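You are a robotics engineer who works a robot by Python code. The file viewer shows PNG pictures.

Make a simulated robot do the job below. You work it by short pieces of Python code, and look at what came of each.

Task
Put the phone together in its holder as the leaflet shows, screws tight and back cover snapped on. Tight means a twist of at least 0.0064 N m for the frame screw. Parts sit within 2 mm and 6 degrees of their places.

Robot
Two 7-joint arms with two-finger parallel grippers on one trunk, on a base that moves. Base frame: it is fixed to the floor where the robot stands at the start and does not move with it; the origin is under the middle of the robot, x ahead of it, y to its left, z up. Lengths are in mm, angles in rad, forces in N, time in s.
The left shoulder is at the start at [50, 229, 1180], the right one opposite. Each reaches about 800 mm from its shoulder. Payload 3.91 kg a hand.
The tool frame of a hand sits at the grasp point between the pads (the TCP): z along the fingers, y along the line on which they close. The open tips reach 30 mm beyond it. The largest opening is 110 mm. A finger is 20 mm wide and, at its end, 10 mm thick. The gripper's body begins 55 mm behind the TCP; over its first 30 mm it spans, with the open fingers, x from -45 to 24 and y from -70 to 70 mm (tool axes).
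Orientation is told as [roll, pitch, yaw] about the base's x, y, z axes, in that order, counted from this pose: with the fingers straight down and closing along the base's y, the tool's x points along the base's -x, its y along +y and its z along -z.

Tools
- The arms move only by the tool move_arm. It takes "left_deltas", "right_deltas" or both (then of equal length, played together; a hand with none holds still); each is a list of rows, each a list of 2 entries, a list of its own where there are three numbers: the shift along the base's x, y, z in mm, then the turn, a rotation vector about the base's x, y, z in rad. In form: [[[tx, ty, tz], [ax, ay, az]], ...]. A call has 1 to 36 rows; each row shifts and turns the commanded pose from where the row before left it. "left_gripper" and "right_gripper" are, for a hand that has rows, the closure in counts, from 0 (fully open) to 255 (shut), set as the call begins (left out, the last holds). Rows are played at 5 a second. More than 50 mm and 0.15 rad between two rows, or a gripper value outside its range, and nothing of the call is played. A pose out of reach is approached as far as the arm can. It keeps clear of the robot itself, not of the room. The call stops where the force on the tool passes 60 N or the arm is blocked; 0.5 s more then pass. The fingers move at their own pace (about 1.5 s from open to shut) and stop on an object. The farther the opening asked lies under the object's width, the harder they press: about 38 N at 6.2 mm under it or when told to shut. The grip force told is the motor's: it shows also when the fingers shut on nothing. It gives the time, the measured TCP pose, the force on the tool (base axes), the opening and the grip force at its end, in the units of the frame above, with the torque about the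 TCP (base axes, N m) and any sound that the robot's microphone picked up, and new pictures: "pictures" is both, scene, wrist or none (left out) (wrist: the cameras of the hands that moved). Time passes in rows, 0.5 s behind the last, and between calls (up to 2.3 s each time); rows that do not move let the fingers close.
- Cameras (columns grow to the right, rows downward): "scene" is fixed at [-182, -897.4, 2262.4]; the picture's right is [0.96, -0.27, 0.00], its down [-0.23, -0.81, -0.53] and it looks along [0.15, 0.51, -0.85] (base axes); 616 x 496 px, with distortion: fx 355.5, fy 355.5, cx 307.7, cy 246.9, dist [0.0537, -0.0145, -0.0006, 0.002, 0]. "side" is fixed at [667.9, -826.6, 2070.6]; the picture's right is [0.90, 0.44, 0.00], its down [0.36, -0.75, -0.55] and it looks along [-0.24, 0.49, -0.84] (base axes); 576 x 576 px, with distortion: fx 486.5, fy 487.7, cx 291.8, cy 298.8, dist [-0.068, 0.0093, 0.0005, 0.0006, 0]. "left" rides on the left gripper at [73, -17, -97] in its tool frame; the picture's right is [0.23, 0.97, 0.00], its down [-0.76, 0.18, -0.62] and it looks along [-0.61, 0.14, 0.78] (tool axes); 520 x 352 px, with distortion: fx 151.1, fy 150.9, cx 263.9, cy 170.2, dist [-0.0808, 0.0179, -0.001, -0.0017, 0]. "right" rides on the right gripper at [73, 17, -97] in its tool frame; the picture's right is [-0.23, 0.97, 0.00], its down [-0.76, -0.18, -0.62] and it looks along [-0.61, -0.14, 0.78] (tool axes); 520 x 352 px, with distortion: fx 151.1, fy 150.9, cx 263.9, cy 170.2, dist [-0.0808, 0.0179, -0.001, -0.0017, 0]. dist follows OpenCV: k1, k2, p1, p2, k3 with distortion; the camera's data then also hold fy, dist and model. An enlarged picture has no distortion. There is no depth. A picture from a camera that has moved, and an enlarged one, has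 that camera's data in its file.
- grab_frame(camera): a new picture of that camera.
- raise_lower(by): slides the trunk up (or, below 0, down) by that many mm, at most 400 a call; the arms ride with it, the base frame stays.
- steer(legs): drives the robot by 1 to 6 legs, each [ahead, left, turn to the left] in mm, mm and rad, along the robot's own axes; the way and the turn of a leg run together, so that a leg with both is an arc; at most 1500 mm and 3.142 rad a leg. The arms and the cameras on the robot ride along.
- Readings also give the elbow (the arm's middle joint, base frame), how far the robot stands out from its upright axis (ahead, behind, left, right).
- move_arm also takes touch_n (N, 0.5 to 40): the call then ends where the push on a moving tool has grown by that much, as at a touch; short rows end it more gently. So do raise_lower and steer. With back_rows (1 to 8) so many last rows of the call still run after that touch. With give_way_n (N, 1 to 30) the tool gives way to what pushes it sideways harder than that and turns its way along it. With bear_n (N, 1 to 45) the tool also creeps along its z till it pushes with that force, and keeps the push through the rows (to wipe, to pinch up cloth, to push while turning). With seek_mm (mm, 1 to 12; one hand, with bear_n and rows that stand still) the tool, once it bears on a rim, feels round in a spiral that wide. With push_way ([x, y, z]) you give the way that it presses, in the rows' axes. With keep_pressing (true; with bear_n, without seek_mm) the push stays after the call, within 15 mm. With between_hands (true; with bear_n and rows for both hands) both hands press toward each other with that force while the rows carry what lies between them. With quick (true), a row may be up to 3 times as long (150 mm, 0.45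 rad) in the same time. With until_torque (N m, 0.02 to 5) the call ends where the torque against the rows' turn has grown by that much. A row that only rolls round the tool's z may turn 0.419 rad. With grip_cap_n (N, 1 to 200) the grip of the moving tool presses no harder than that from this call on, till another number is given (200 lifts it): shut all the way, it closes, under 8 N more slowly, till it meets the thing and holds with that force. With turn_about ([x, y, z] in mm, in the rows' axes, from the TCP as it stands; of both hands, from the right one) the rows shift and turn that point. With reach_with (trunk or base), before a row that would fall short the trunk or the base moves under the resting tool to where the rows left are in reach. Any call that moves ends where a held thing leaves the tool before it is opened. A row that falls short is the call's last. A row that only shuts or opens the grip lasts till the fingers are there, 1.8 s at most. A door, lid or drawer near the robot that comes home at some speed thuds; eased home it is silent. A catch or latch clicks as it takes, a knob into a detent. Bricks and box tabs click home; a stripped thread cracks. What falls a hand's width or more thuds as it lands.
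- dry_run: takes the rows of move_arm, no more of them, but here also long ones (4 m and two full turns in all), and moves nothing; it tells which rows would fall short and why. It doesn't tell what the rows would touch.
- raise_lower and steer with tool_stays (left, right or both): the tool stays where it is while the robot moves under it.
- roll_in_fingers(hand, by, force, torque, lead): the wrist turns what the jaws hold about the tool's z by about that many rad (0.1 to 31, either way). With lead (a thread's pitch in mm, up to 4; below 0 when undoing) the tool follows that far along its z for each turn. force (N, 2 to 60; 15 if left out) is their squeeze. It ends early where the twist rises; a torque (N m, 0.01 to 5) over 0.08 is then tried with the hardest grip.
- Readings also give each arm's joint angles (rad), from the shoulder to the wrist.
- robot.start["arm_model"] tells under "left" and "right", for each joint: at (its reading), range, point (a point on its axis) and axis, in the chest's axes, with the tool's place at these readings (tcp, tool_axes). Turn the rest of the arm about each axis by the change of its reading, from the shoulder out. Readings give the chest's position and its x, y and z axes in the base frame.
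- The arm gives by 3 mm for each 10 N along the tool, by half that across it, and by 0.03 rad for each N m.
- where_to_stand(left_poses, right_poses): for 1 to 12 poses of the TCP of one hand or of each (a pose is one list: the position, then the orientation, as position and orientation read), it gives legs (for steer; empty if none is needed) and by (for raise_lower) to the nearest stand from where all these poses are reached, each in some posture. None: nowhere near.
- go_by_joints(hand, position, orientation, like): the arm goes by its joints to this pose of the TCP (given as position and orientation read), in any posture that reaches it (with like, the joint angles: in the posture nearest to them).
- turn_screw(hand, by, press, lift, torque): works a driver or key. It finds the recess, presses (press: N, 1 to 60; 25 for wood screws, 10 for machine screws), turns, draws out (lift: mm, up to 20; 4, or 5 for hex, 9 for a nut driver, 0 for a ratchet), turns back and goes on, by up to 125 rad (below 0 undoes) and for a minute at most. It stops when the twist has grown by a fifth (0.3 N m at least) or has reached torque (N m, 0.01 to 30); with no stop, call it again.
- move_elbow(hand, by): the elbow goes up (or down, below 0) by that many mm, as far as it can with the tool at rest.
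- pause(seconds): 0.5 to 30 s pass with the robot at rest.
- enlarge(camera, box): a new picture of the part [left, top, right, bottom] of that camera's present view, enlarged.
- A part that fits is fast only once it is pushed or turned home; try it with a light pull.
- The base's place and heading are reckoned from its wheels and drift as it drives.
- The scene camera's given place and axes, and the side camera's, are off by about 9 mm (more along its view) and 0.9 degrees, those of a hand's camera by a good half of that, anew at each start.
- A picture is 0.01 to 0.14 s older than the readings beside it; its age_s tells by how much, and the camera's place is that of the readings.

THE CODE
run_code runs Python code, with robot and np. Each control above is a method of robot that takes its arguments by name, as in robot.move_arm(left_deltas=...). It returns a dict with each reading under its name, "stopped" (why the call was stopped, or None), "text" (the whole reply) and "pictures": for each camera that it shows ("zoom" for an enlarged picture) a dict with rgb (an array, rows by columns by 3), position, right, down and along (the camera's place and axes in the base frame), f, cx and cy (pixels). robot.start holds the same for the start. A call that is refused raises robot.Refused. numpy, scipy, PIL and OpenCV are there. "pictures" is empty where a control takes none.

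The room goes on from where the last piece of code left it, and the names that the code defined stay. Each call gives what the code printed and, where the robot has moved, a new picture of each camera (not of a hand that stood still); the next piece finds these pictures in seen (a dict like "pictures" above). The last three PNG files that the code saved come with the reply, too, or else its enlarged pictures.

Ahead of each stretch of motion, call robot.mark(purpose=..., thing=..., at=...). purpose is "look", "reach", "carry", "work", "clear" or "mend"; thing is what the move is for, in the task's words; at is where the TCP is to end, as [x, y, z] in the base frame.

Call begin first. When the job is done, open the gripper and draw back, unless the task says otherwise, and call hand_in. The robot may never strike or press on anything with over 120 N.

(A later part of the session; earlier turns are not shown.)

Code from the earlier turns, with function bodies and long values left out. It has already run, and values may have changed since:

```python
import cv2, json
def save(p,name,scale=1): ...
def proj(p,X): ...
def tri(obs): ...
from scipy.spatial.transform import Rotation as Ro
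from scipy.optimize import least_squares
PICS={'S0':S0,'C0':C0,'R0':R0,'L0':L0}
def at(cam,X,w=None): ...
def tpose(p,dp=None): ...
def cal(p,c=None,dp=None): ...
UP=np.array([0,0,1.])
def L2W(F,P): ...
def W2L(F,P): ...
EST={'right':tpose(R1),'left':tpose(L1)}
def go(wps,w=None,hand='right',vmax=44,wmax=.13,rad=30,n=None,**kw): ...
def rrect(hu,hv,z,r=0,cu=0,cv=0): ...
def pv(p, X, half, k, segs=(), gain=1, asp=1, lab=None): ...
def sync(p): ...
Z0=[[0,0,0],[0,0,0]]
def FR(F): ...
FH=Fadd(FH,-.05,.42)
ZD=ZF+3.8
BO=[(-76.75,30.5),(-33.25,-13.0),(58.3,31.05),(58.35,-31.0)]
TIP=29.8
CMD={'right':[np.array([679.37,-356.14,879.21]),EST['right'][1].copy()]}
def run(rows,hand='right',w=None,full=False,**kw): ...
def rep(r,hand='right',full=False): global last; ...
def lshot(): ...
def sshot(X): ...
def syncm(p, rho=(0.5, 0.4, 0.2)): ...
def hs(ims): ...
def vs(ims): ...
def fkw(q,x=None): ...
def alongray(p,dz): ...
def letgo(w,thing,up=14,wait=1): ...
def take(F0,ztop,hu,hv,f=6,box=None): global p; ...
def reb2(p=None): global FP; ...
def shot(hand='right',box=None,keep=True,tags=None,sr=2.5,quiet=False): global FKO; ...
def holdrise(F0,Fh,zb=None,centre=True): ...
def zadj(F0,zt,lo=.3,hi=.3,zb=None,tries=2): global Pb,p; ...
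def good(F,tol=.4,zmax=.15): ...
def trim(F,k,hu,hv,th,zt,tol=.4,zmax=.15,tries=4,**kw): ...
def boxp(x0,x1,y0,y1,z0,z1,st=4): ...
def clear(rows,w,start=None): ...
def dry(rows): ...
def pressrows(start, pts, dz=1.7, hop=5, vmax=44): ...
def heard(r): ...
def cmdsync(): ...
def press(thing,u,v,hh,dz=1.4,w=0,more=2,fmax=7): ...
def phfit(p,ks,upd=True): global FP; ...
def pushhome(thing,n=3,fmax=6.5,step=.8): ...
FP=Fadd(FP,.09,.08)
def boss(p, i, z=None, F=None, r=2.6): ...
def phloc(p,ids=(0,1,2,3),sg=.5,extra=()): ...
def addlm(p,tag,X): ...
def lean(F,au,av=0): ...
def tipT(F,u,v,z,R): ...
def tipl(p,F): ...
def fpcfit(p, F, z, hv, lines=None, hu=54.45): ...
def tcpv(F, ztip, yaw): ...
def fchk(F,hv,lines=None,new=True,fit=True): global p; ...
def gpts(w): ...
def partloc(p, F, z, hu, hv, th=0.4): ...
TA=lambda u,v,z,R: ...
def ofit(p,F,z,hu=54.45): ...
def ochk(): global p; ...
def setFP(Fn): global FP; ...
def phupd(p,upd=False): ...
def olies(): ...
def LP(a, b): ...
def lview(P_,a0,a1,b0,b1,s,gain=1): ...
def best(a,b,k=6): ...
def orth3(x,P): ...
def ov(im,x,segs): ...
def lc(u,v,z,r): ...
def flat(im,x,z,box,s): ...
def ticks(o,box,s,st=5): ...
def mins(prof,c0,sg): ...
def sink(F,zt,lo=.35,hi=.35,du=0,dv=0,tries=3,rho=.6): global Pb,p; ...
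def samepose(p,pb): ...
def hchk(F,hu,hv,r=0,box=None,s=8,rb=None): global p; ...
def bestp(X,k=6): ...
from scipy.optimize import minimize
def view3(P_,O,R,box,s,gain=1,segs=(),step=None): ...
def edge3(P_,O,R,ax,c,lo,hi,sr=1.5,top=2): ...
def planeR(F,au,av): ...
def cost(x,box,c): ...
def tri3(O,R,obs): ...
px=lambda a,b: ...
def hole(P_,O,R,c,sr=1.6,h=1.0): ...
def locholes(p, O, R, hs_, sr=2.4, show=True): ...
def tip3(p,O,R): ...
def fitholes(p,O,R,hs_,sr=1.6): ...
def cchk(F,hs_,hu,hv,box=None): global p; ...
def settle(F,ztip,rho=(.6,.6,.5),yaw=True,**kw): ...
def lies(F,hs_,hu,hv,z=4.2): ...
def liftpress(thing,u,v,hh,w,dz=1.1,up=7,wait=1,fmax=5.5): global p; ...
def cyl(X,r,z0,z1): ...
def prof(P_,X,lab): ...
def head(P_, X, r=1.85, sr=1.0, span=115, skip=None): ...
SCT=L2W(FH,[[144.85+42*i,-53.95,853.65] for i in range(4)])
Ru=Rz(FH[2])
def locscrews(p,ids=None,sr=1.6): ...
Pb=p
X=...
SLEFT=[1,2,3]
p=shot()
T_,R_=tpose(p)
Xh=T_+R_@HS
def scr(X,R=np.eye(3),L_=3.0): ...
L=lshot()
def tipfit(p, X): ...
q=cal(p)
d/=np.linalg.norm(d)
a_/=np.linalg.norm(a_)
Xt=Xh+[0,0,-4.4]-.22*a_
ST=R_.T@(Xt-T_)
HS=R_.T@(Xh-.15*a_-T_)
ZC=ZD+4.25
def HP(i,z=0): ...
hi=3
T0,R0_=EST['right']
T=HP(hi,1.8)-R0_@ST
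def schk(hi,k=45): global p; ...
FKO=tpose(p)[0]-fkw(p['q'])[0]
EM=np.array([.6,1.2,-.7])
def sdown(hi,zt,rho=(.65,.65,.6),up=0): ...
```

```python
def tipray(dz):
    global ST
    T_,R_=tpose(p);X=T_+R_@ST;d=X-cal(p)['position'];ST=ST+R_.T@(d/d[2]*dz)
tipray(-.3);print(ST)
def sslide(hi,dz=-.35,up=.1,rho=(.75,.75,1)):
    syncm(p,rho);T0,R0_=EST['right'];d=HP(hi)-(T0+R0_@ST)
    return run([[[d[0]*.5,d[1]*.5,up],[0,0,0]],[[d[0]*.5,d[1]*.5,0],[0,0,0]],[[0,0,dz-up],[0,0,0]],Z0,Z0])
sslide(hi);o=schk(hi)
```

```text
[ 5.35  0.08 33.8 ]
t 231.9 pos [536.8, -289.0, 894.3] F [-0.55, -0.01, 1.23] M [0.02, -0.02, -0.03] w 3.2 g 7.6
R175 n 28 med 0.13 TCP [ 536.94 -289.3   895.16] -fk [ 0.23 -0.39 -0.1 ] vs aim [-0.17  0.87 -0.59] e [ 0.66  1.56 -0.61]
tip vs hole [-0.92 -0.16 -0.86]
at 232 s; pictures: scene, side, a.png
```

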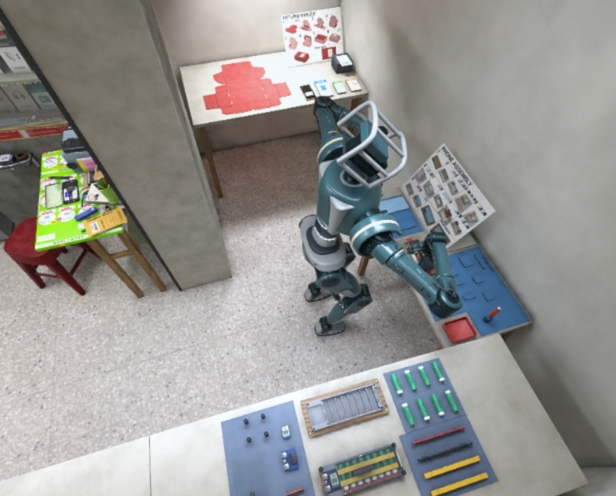

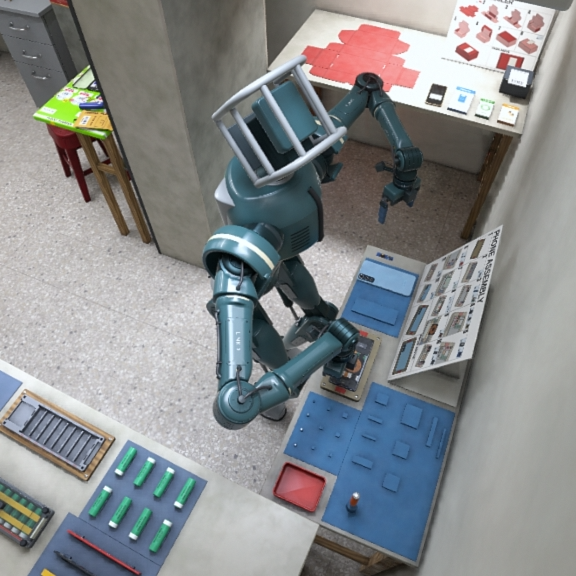

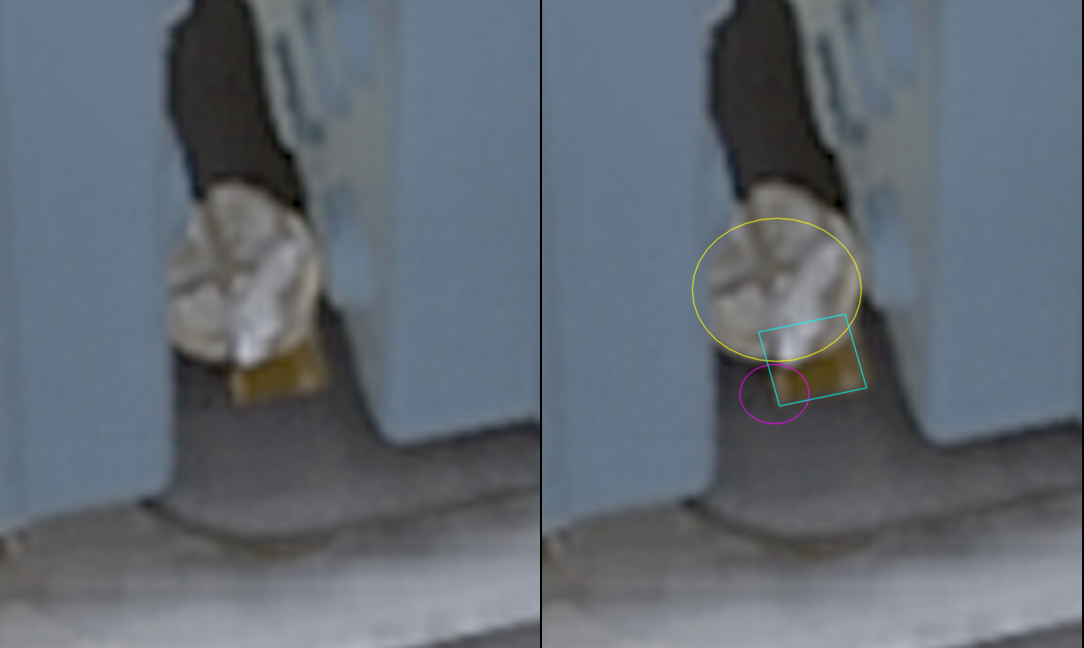

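```python
X=HP(hi,2);L=lshot();S1=sshot(X);C1=at('scene',X,103)
t=np.linspace(0,2*np.pi,33);sg=[(L2W(FP,rrect(1,1,ZC,0,*BO[hi])),(0,255,255))]
save(vs([hs([pv(P_,X,12,20,sg,1.6,.8,n) for P_,n in((L,'left'),(S1,'side'),(C1,'scene'))]),hs([pv(p,X,4,90,(),1.3,1),pv(PICS['R174'],X,4,90,(),1.3,1)])]),'a.png')
print(cal(L)['position'],W2L(FP,cal(p)['position']))
```

```text
[ 424.33  282.62 1056.28] [[  39.39 -108.73  992.15]]
at 232 s; pictures: a.png
```

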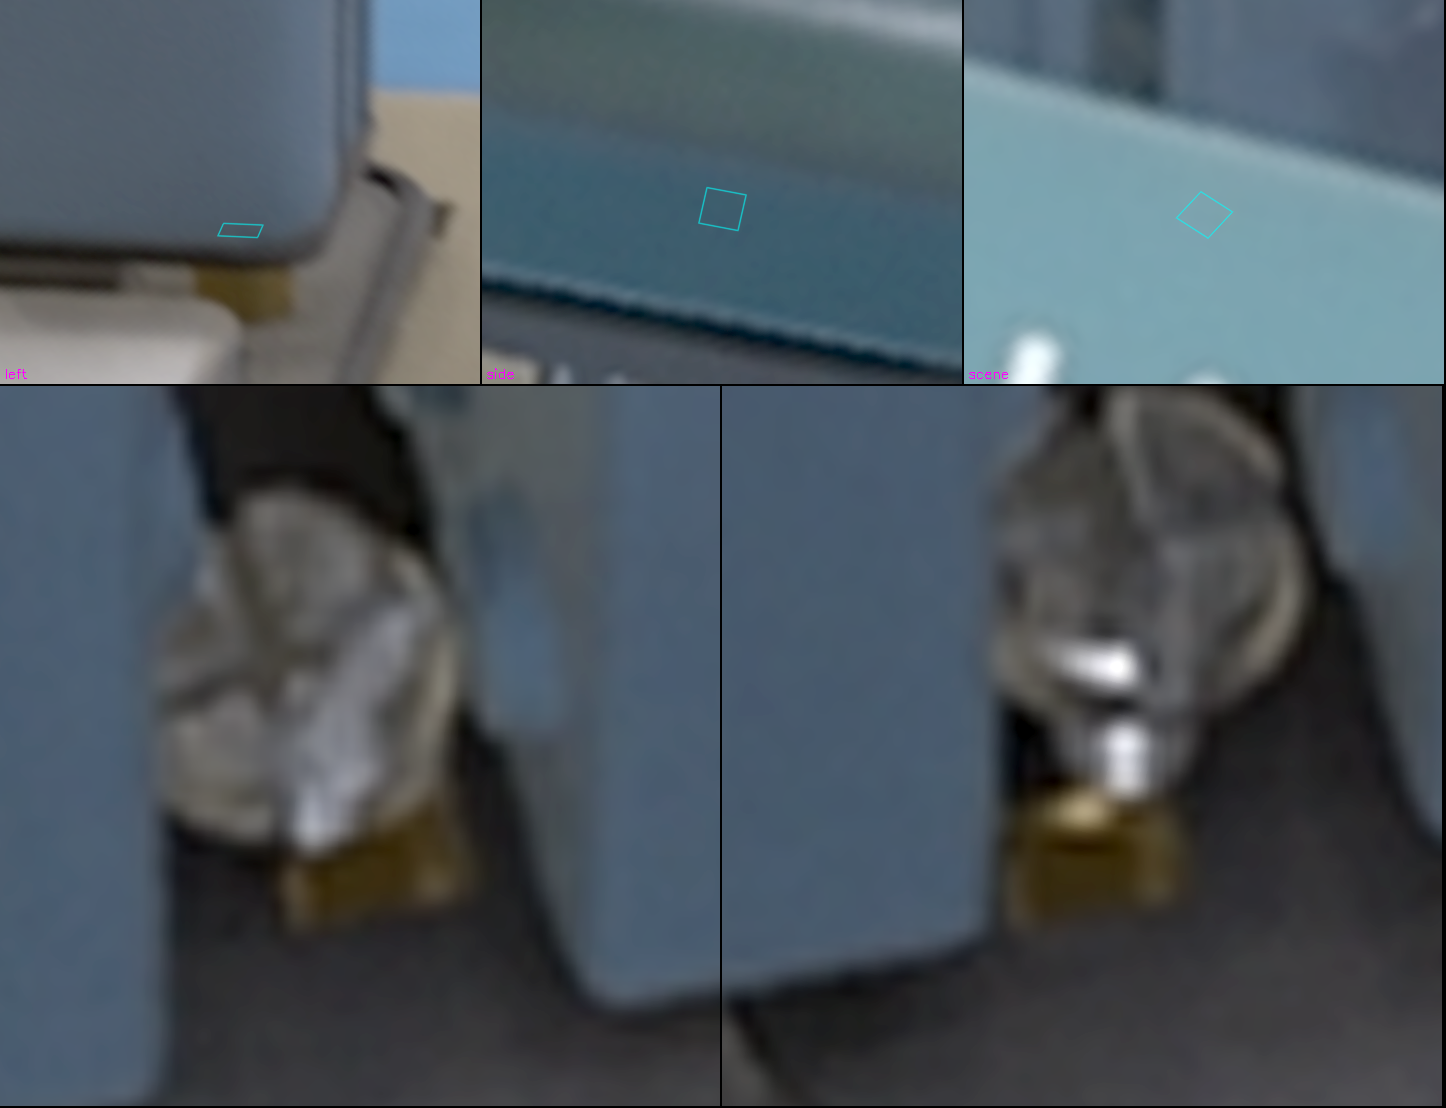

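```python
def stack(p,X,half,k,n=12,asp=1,cam='right'):
    # average of several enlargements, as a perspective crop round X
    g=robot.grab_frame(camera=cam)['pictures'][cam];g=dict(g,cam=cam,Tp=p['Tp'],TR=p['TR'],dp=p['dp']);u,v=proj(cal(g),X)[0];acc=[]
    for i in range(n):
        w=int(np.random.choice([40,52,65,78]));h=int(w*352/520);x0=int(u-w/2+np.random.randint(-3,4));y0=int(v-h/2+np.random.randint(-2,3))
        z=robot.enlarge(camera=cam,box=[x0,y0,x0+w,y0+h])['pictures']['zoom'];z=dict(z,cam=cam,Tp=p['Tp'],TR=p['TR'],dp=p['dp']);acc.append(pv(z,X,half,k,(),1,asp).astype(np.float32))
    return np.mean(acc,0)
def sharp(a,sg,am=1.2,lo=25,hi=190):
    b=a+am*(a-cv2.GaussianBlur(a,(0,0),sg));return np.clip((b-lo)/(hi-lo),0,1)**.8*255
a=stack(p,X,4,100,16)
save(hs([sharp(a,14,0).astype(np.uint8),sharp(a,16,1.5).astype(np.uint8)]),'a.png')
```

```text
at 232 s; pictures: a.png
```

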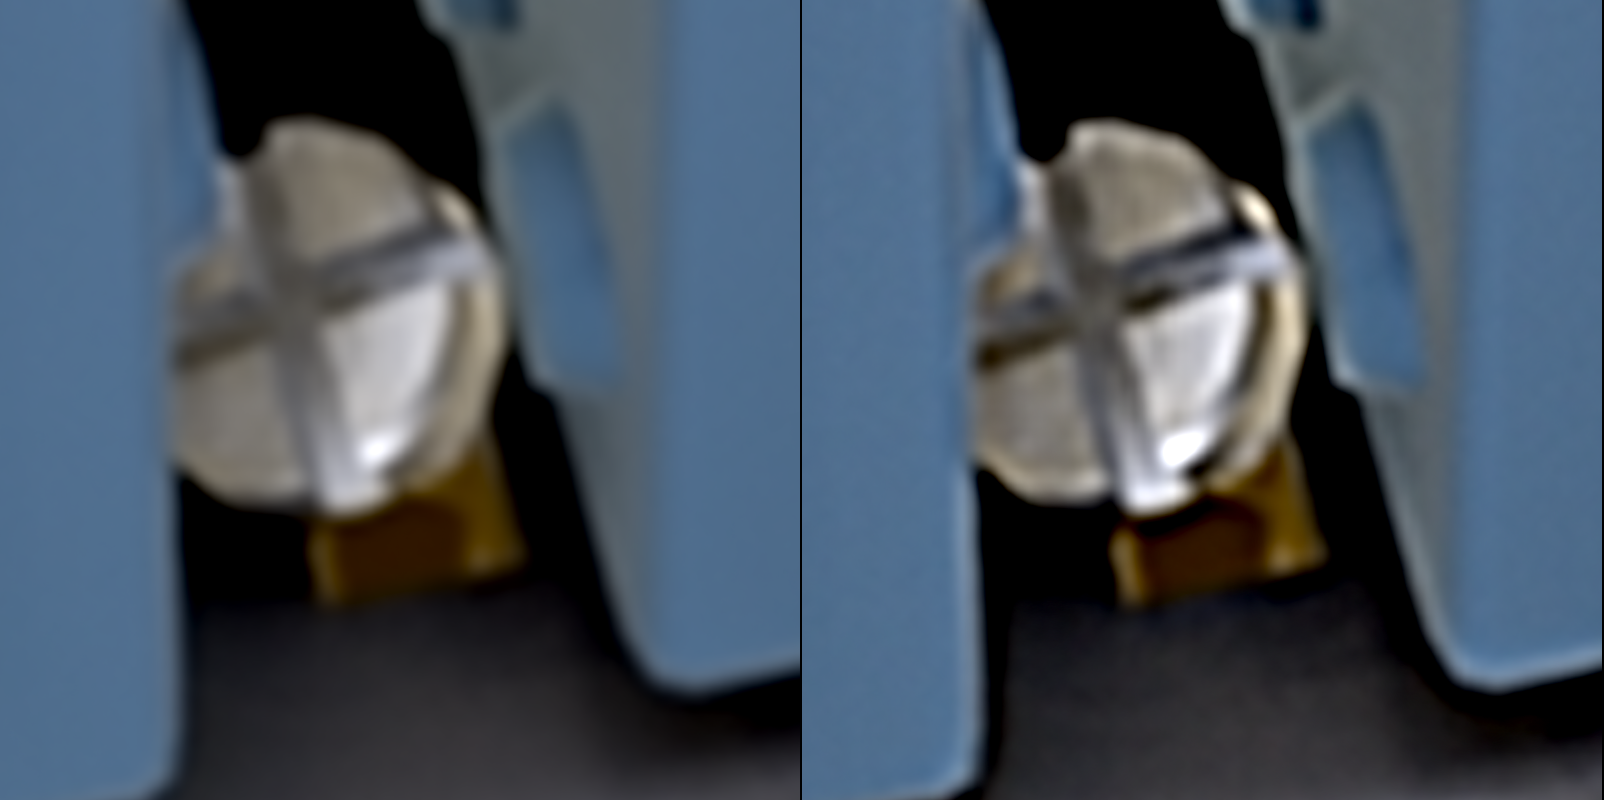

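```python
def recmd(p):
    CMD['right']=[tpose(p)[0]-EM,tpose(p)[1]];p['CMD']=[a.copy() for a in CMD['right']];sync(p)
def look(hi,half=4.5,k=85,z=2,sg=()):
    X=HP(hi,z);a=stack(p,X,half,k,10);im=sharp(a,k*.16,1.0,15,200).astype(np.uint8)
    o=pv(p,X,half,k,[(L2W(FP,rrect(1,1,ZC,0,*BO[hi])),(0,255,255))]+list(sg));b=pv(p,X,half,k);m=np.abs(o.astype(int)-b).sum(2)>25;im2=im.copy();im2[m]=o[m]
    save(hs([im,im2]),'a.png')
def ssegs():
    T_,R_=tpose(p);t=np.linspace(0,2*np.pi,33);c=lambda X,r:X+np.c_[r*np.cos(t),r*np.sin(t),0*t];return [c(T_+R_@HS,1.85),(c(T_+R_@ST,.78),(255,0,255))]
def tipo(hi): T_,R_=tpose(p);o=FR(FP).T@(T_+R_@ST-HP(hi));print('tip vs hole',o);return o
robot.mark(purpose='mend',thing='screw',at=(tpose(p)[0]+FR(FP)@[1.7,1.3,.3]).tolist())
sync(p);d=FR(FP)@[1.65,1.3,0]
run([[(d*f).tolist(),[0,0,0]] for f in(.2,.2,.2,.2,.2)]+[Z0,Z0],bear_n=1.5)
p=shot();recmd(p);o=tipo(hi);look(hi,sg=ssegs())
```

```text
t 232.7 pos [536.9, -289.3, 894.2] F [-0.9, 0.7, 0.9] M [0.0, -0.03, 0.0] w 1.1 g 0.6 STOP stopped in row 2 (right hand): the held thing left the tool; the commanded pose is now the measured one
    ['stopped in row 2 (right hand): the held thing left the tool; the commanded pose is now the measured one']
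   (estimate reset to the reading)
R177 n 28 med 0.15 TCP [ 537.13 -289.56  895.01] -fk [ 0.31 -0.46 -0.2 ] vs aim [ 0.23 -0.26  0.81] e [-0.52  2.88 -0.76]
tip vs hole [-0.63  0.03 -1.01]
at 233 s; pictures: scene, side, a.png
```

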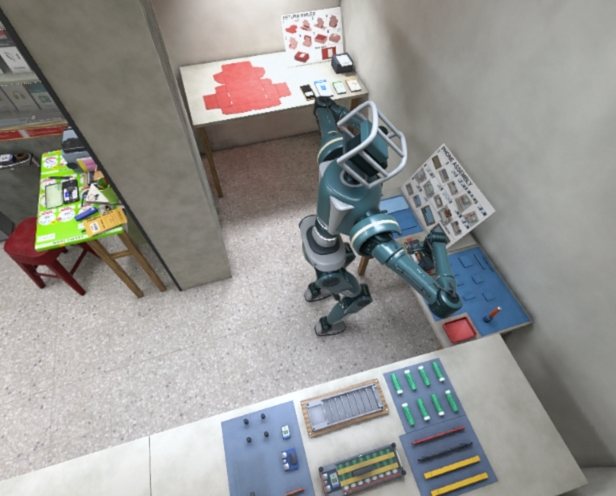

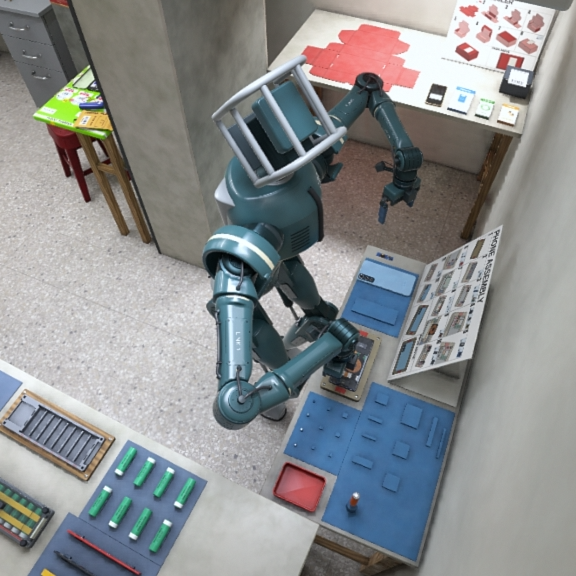

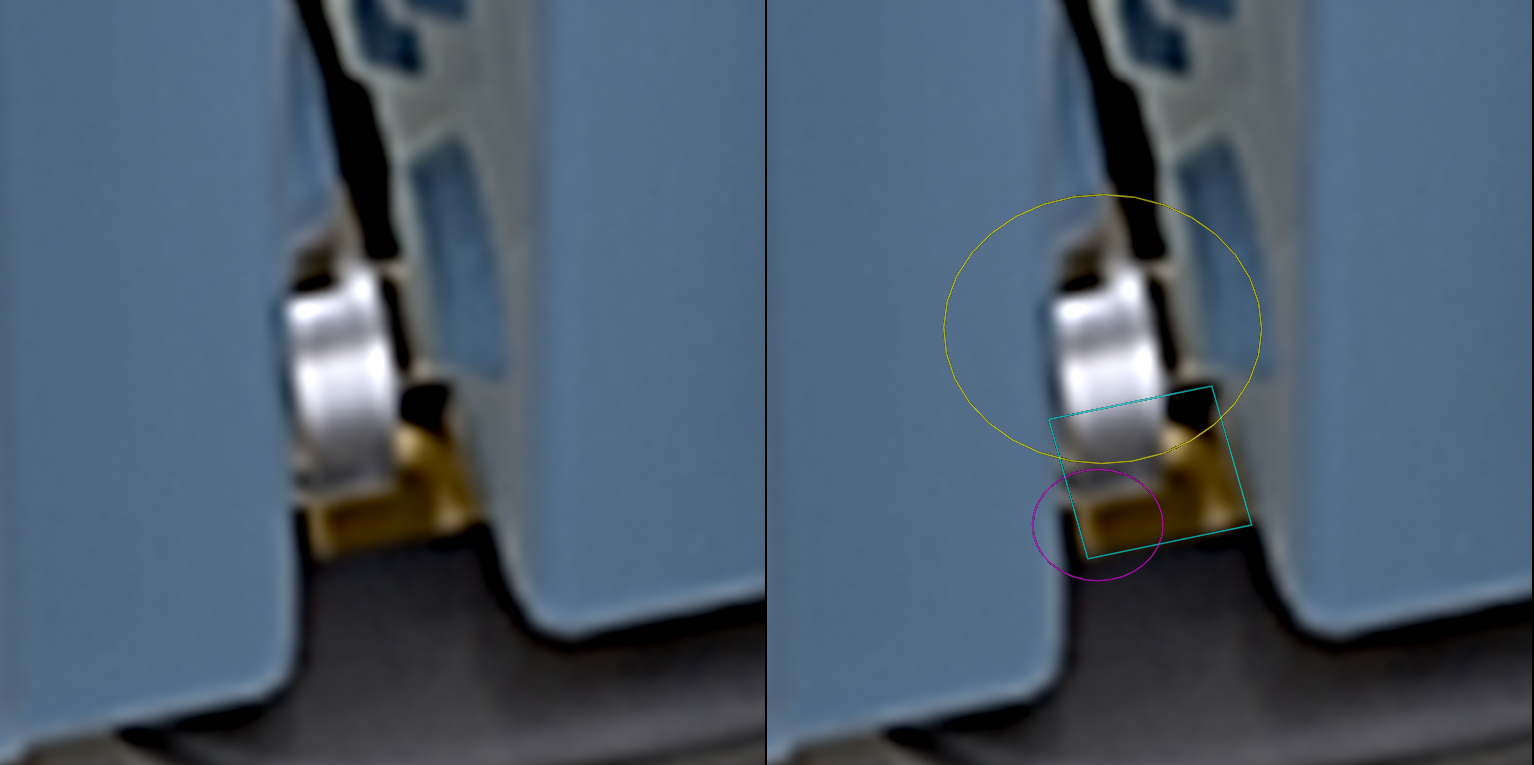

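```python
robot.mark(purpose='mend',thing='screw',at=tpose(p)[0].tolist());run([Z0],w=13)
p=shot();recmd(p);look(hi,half=7,k=55)
```

```text
t 233.2 pos [536.9, -289.3, 894.3] F [0.17, -0.13, 0.3] M [-0.02, -0.02, 0.01] w 13.4 g 0.0
R178 n 27 med 0.15 TCP [ 537.13 -289.55  895.06] -fk [ 0.16 -0.22 -0.05] vs aim [0.   0.01 0.05] e [ 0.6   1.21 -0.65]
at 233 s; pictures: scene, right, side, a.png
```

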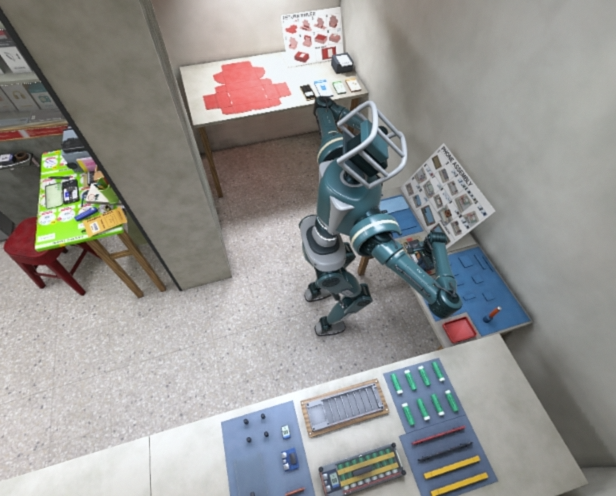

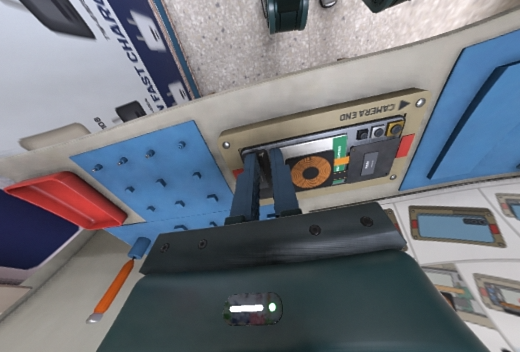

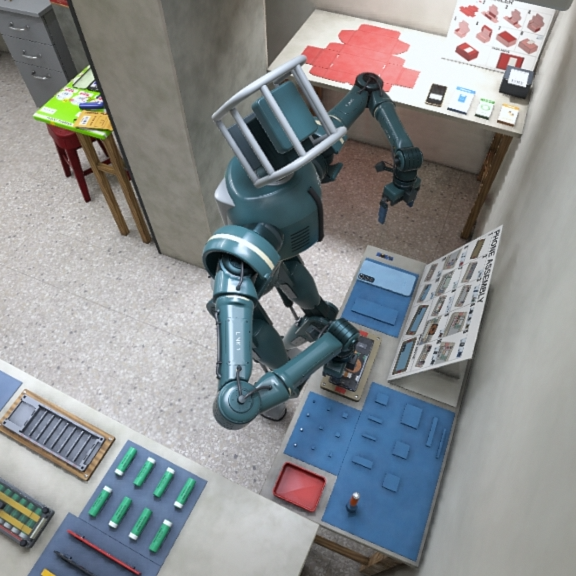

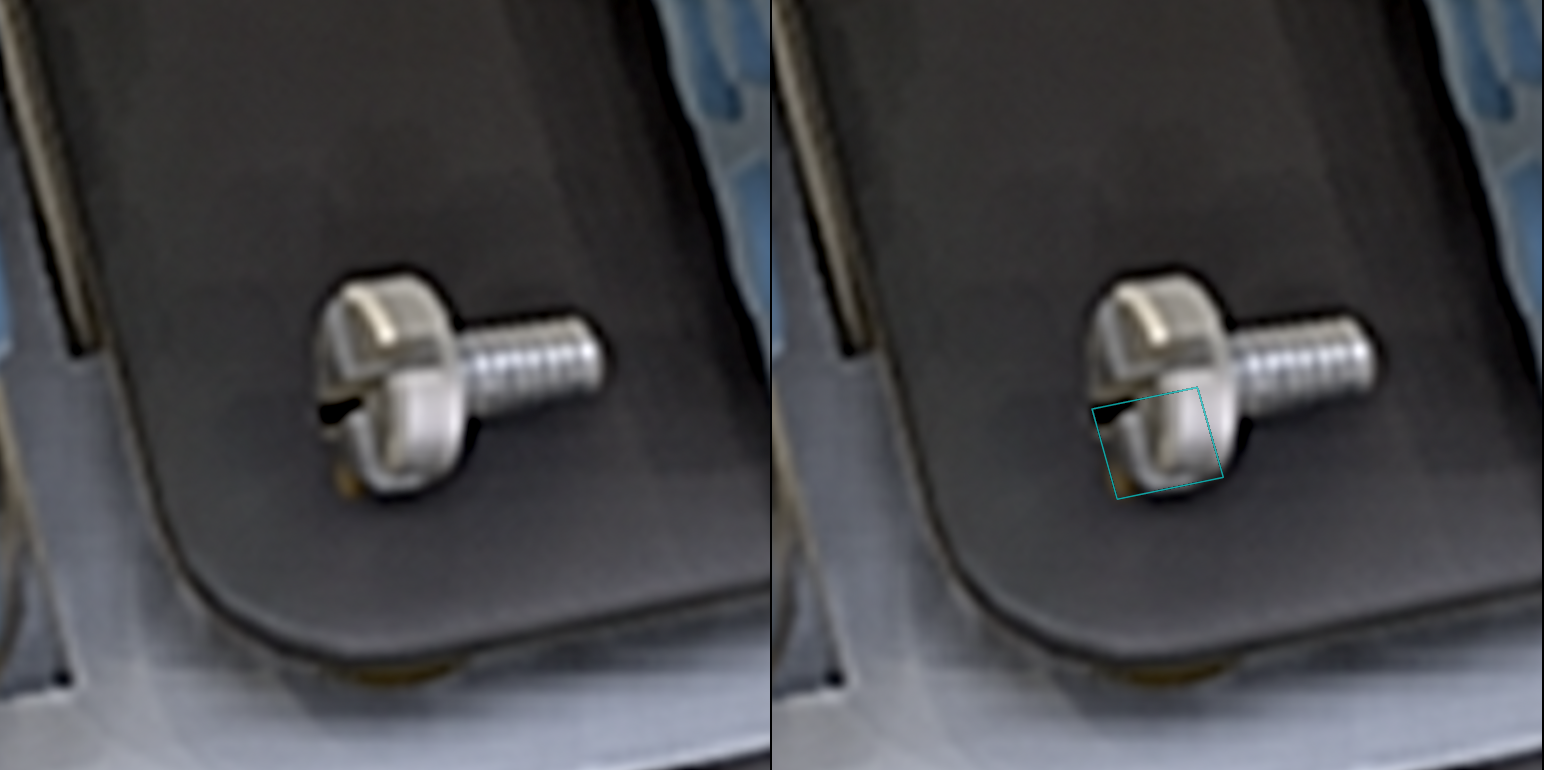

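```python
def trunk(by,**kw):
    r=robot.raise_lower(by=by,**kw);rep(r);T,R=EST['right'];EST['right']=(T+[0,0,by],R);CMD['right'][0]=CMD['right'][0]+[0,0,by];return r
Pa=p;robot.mark(purpose='clear',thing='screw',at=(tpose(p)[0]+[0,0,8]).tolist());r=trunk(8)
p=shot();print('moved',tpose(p)[0]-tpose(Pa)[0],np.degrees(Ro.from_matrix(tpose(p)[1]@tpose(Pa)[1].T).as_rotvec()),np.array(p['q'])-Pa['q'],p['chest'],Pa['chest']);look(hi,half=7,k=30)
```

```text
t 234.0 pos [536.9, -290.0, 901.4] F [-0.7, 0.3, 0.8] M [0.0, 0.0, -0.01] w 13.4 g 0.1
   (trunk moved)
R179 n 27 med 0.10 TCP [ 537.   -289.47  902.84] -fk [0.11 0.03 1.61] vs aim [-0.14  0.09 -0.22] e [ 0.46  1.29 -0.92]
moved [-0.14  0.09  7.78] [-0.02 -0.06 -0.  ] [0. 0. 0. 0. 0. 0. 0.] [217.2, -57.1, 1183.6] [217.1, -57.7, 1177.1]
at 234 s; pictures: scene, right, left, side, a.png
```

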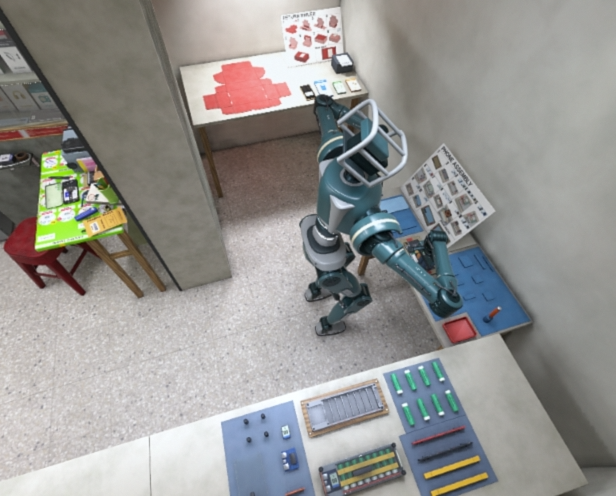

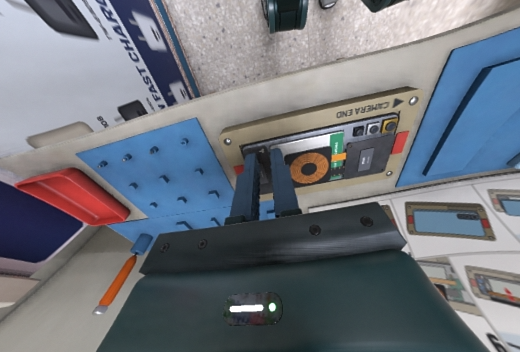

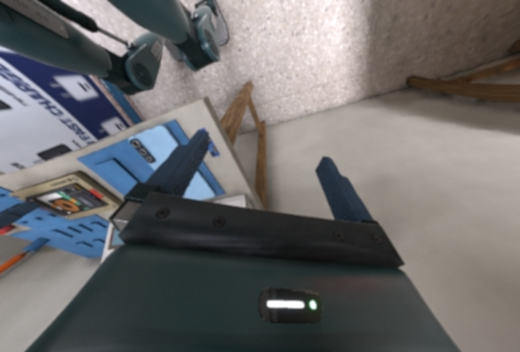

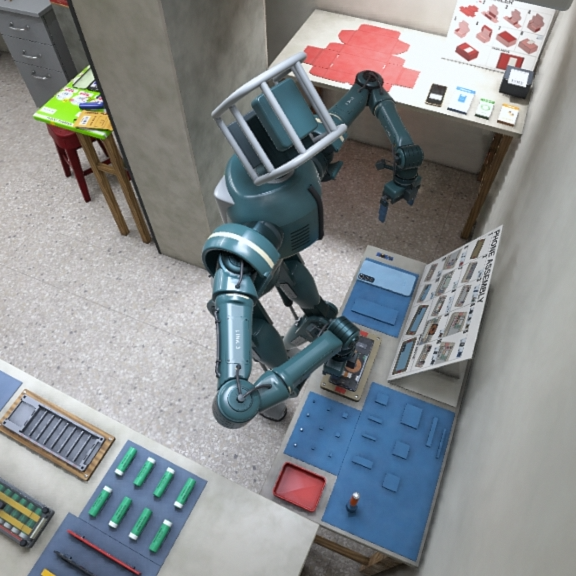

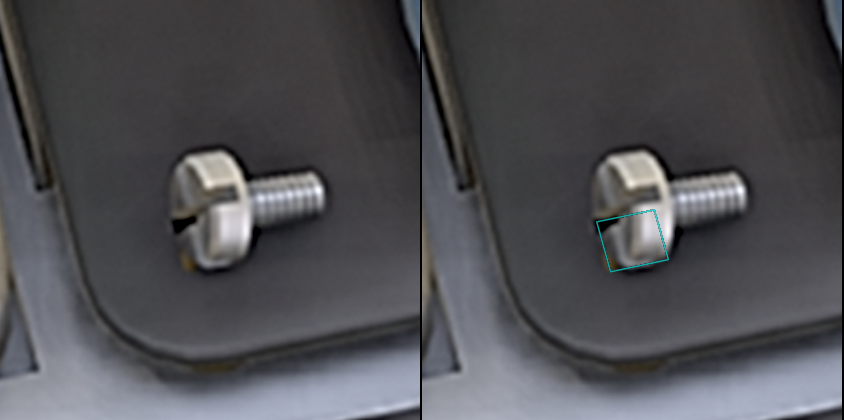

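```python
def trunk(by,**kw):
    global FKO
    r=robot.raise_lower(by=float(by),**kw);rep(r);T,R=EST['right'];EST['right']=(T+[0,0,by],R);CMD['right'][0]=CMD['right'][0]+[0,0,by];FKO=FKO+[0,0,by];return r
EM=np.array([.75,1.25,-.7]);recmd(p)
def sreach(i,vo=6.0,up=8,mid=()):
    global p,Pb
    cmdsync();T0=EST['right'][0];T=SCT[i]+FR(FH)@[0,vo,-.6+TIP];zt=max(T0[2]+up,T[2]+18)
    robot.mark(purpose='reach',thing='screw',at=(T-[0,0,.5]).tolist())
    go(([(T0+[0,0,up],None)] if up else [])+list(mid)+[([T[0]+1,T[1]+10,zt],Ru),(T+[0,0,7],None),(T,None)],w=10,rad=12)
    p=shot();ih=locscrews(p);o=tip3(p,SCT[i],FR(FH));save(vs([ih,pv(p,SCT[i],12,30,(),1.4,.7)]),'a.png');return o
o=sreach(1,up=0)
```

```text
t 236.0 pos [521.0, -419.7, 883.1] F [-0.3, 0.9, 0.4] M [-0.03, -0.01, 0.0] w 10.4 g 0.0
R180 n 2 med 2.16 TCP [ 522.08 -419.38  884.16] -fk [ 0.31 -0.5  -0.04] vs aim [1.34 0.03 1.31] e [2.09 1.28 0.61]
heads [(1, [0.06, 0.43], 0.74), (2, [0.14, 0.48], 0.7), (3, [0.27, 0.53], 0.59)]
hand [-0.3   0.   -0.26]
tip centre in part [-0.01  7.    0.45] lean [-0.07  0.06] yaw 0.22
at 236 s; pictures: scene, right, side, a.png
```

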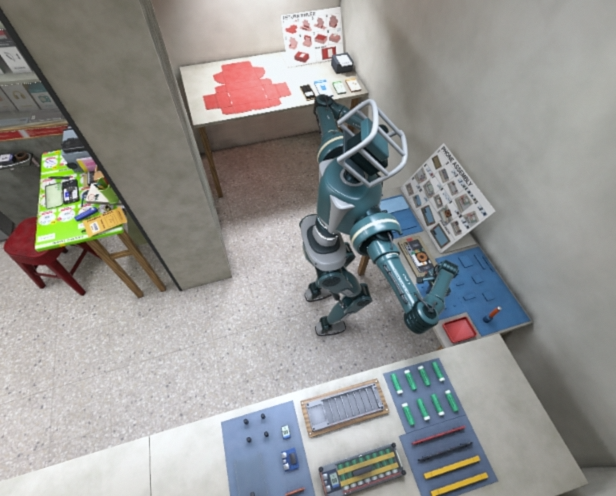

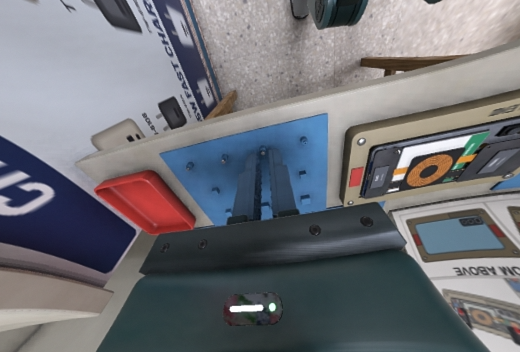

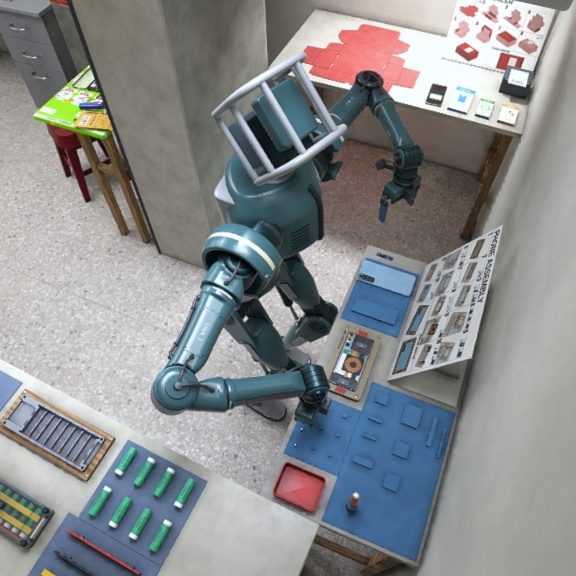

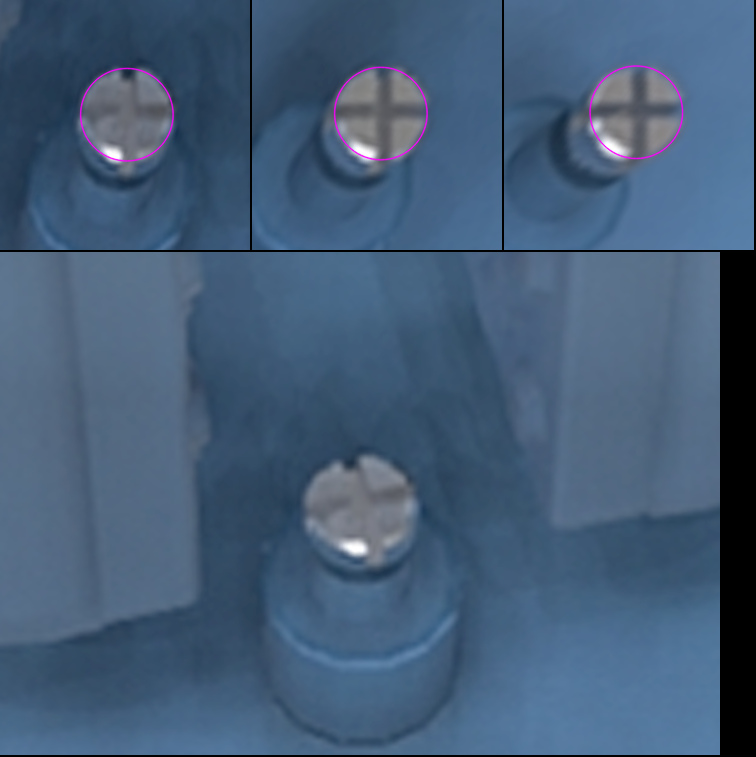

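```python
def tube(P_,X,r=.85,sr=1.0):
    X=np.array(X,float);s=25;R=FR(FH);im=view3(P_,X,R,(-5,5,-5,5),s).astype(np.float32);g=cv2.GaussianBlur(np.log(im+20).mean(2),(0,0),2);t=np.linspace(0,2*np.pi,48,endpoint=False)
    def smp(x,rr): return cv2.remap(g,((5+x[0]+rr*np.cos(t))*s).astype(np.float32)[None],((5-x[1]-rr*np.sin(t))*s).astype(np.float32)[None],cv2.INTER_LINEAR)[0]
    def f(x): return -np.mean(np.sqrt(np.maximum(smp(x,r+.25)-smp(x,r-.25),0)+.002))
    x0=min((f((a,b)),(a,b)) for a in np.arange(-sr,sr+.01,.2) for b in np.arange(-sr,sr+.01,.2))[1]
    x=minimize(f,x0,method='Nelder-Mead',options=dict(initial_simplex=np.vstack([x0,np.array(x0)+np.eye(2)*.1]))).x
    return X+R@[*x,0],-f(x),cv2.circle((255*(im/255)**.8).astype(np.uint8),(int((5+x[0])*s*16),int((5-x[1])*s*16)),int(r*s*16),(255,0,255),1,cv2.LINE_AA,4)
def locscrews(p,ids=None,sr=1.6,tubes=(),sg=1.0):
    o=[(SCT[i],)+head(p,SCT[i],sr=sr) for i in (SLEFT if ids is None else ids)]+[(TUB[i],)+tube(p,TUB[i],sr=sr) for i in tubes];o=[a for a in o if a[2]>.25];X=np.array([a[0] for a in o]);uv=proj(cal(p),[a[1] for a in o]);d0=p['dp'].copy()
    f=lambda d:np.r_[((proj(cal(p,None,d),X)-uv)/.3).ravel(),(d-d0)/np.array([sg,sg,sg,.0005,.0005,.001])]
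    p['dp']=least_squares(f,d0,x_scale=[1,1,1,.005,.005,.005]).x;print('marks',len(o),'hand',p['dp'][:3]-d0[:3],'res px',np.linalg.norm(proj(cal(p),X)-uv,axis=1));return hs([a[3] for a in o])
locscrews(p);obs=[]
for P_ in(PICS['R171'],p,PICS['R179']):
    X,sc,im=tube(P_,SCT[0]-[0,0,1.75]);obs.append((cal(P_),*proj(cal(P_),X)[0]));print(sc,FR(FH).T@(X-SCT[0]))
X,e=tri(obs);print('tube',FR(FH).T@(X-SCT[0]),e);TUB=SCT+(X-SCT[0])
o=tip3(p,SCT[1],FR(FH));FKO=tpose(p)[0]-fkw(p['q'])[0]
def spick(i,o,zt=-1.1,w=2.6):
    global p,HS,ST,SLEFT
    trunk(zt-o[2]);p=shot();tb=[j for j in range(4) if j not in SLEFT];locscrews(p,tubes=tb);o=tip3(p,SCT[i],FR(FH));T_,R_=tpose(p);HS=R_.T@(SCT[i]-T_);HS[1]=.05;ST=HS+[0,.05,4.2];print('head in tool',HS)
    sync(p);run([Z0],w=w);SLEFT=[j for j in SLEFT if j!=i]
    robot.mark(purpose='carry',thing='screw',at=(T_+[0,0,6]).tolist());trunk(6);p=shot();locscrews(p,tubes=tb)
    T_,R_=tpose(p);X=T_+R_@(HS+[0,0,2]);a=stack(p,X,4.5,85,10);im=sharp(a,14,1.0,15,200).astype(np.uint8);o_=pv(p,X,4.5,85,ssegs());b=pv(p,X,4.5,85);m=np.abs(o_.astype(int)-b).sum(2)>25;im2=im.copy();im2[m]=o_[m];save(hs([im,im2]),'a.png')
spick(1,o)
```

```text
marks 3 hand [ 0.04 -0.02 -0.04] res px [0.08 0.08 0.11]
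0.7405388 [ 0.01 -0.37 -1.75]
0.9415687 [ 0.12 -0.38 -1.75]
0.9247523 [-0.38 -0.32 -1.75]
tube [ 0.04 -0.08 -2.29] [np.float64(0.04254954376654649), np.float64(0.030359750429806067), np.float64(0.040046975329594864)]
tip centre in part [0.01 7.03 0.41] lean [-0.07  0.06] yaw 0.24
t 236.7 pos [520.9, -420.0, 881.7] F [-0.2, 0.4, -0.1] M [0.0, 0.0, 0.01] w 10.4 g 0.1
R181 n 1 med 0.90 TCP [ 522.35 -418.99  881.6 ] -fk [0.7  0.42 0.97] vs aim [1.6  0.41 0.26] e [ 2.35  1.66 -0.44]
marks 4 hand [-0.41 -0.29  0.98] res px [0.25 0.13 0.08 0.23]
tip centre in part [-0.1   7.16 -0.87] lean [-0.08  0.06] yaw 0.21
head in tool [ 7.16  0.05 28.94]
t 237.2 pos [520.9, -420.0, 881.6] F [-0.32, -0.14, 0.15] M [-0.02, 0.02, -0.01] w 3.6 g 4.1
t 238.0 pos [521.0, -419.2, 887.9] F [-1.2, -0.2, 1.5] M [0.0, -0.03, 0.01] w 3.6 g 3.8
R182 n 4 med 1.30 TCP [ 521.72 -419.53  888.46] -fk [0.19 0.12 0.11] vs aim [-0.21 -0.24 -0.12] e [1.73 1.13 0.42]
marks 3 hand [ 0.25  0.2  -0.24] res px [0.08 0.06 0.02]
at 238 s; pictures: scene, right, left, side, a.png
```

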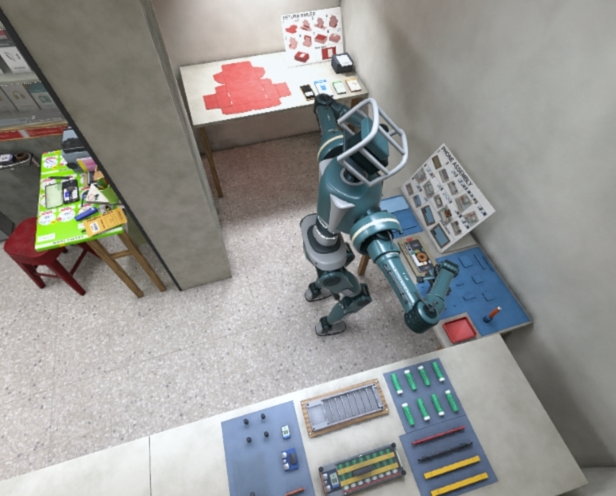

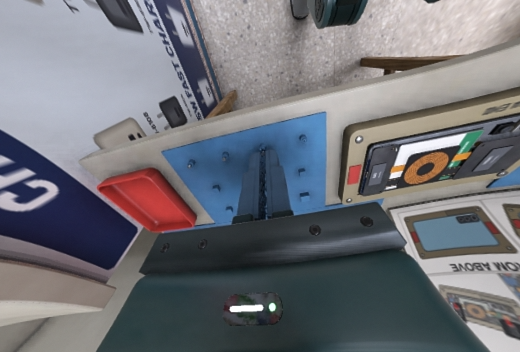

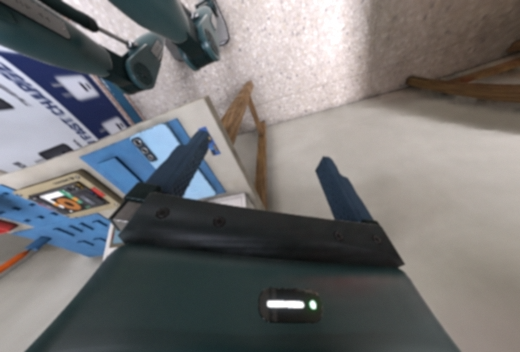

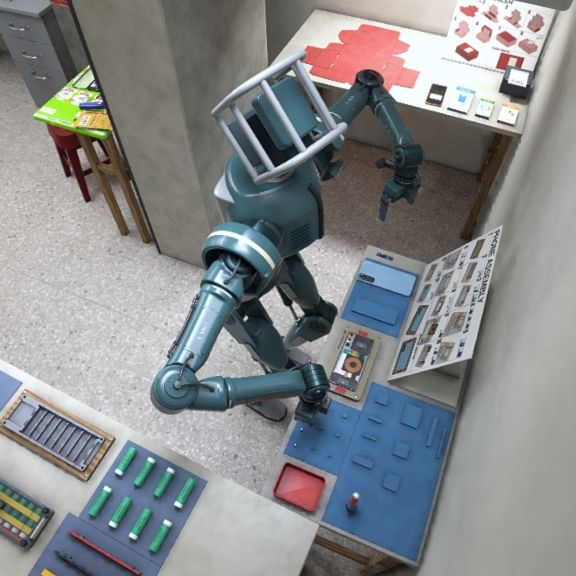

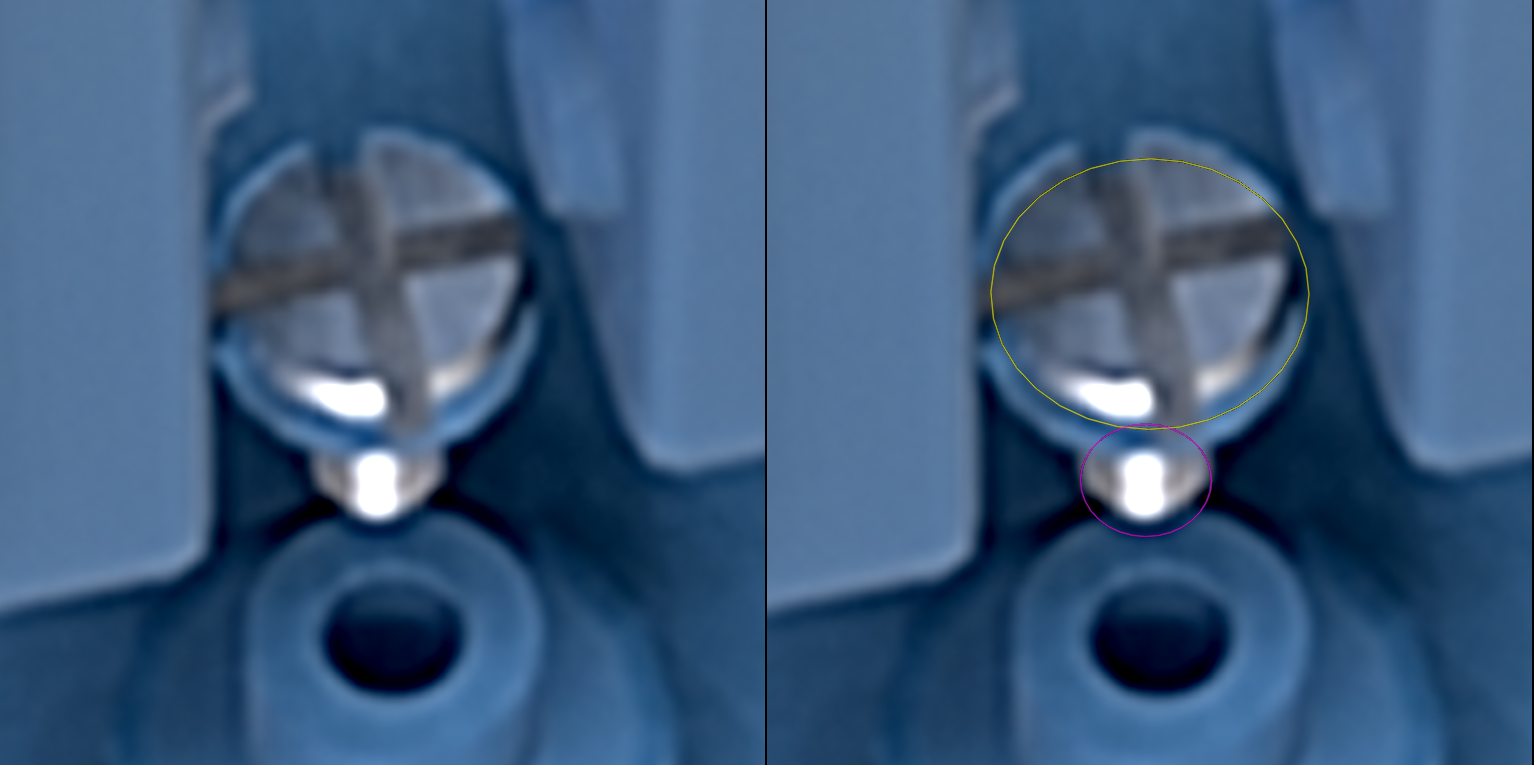

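```python
def heldhead(sr=.6):
    T_,R_=tpose(p);X,sc,im=head(p,T_+R_@HS,sr=sr,span=60);d=R_.T@(X-T_)-HS;print('head shift in hand',d.round(2),round(float(sc),2));return d
heldhead();X,sc,im=tube(p,TUB[1]);print('tube',FR(FH).T@(X-TUB[1]));T_,R_=tpose(p);print('head over tube',FR(FH).T@(T_+R_@HS-SCT[1]))
def scarry(hi,hov=2.3,mid=()):
    global p,FKO
    EM_=np.array([.75,1.25,-.7]);T0,R0_=tpose(p);EST['right']=(CMD['right'][0]+EM_,R0_);T0=EST['right'][0];R1_=Ru;T=HP(hi,hov)-R1_@ST;zt=T[2]+9
    robot.mark(purpose='carry',thing='screw',at=(T-[0,0,hov+1]).tolist())
    go([([T0[0],T0[1]+4,zt],None)]+list(mid)+[([T[0]-1,T[1]-4,zt],R1_),(T,None)],rad=10,vmax=34,n=1)
    p=shot();FKO=tpose(p)[0]-fkw(p['q'])[0];heldhead();o=tipo(hi);look(hi,sg=ssegs());return o
hi=2;o=scarry(hi)
```

```text
head shift in hand [-0.44  0.04 -0.  ] 0.49
tube [-0.   -0.03  0.  ]
head over tube [-0.11  0.    5.64]
t 240.3 pos [602.6, -286.8, 898.3] F [0.5, 0.0, -0.2] M [0.0, -0.05, 0.01] w 3.6 g 3.7
R183 n 25 med 0.27 TCP [ 603.48 -286.08  899.35] -fk [0.5  0.3  2.09] vs aim [2.63 1.03 1.68] e [3.38 2.28 0.98]
head shift in hand [-0.01 -0.48 -0.  ] 0.27
tip vs hole [-0.89  2.62  3.99]
at 240 s; pictures: scene, right, side, a.png
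```

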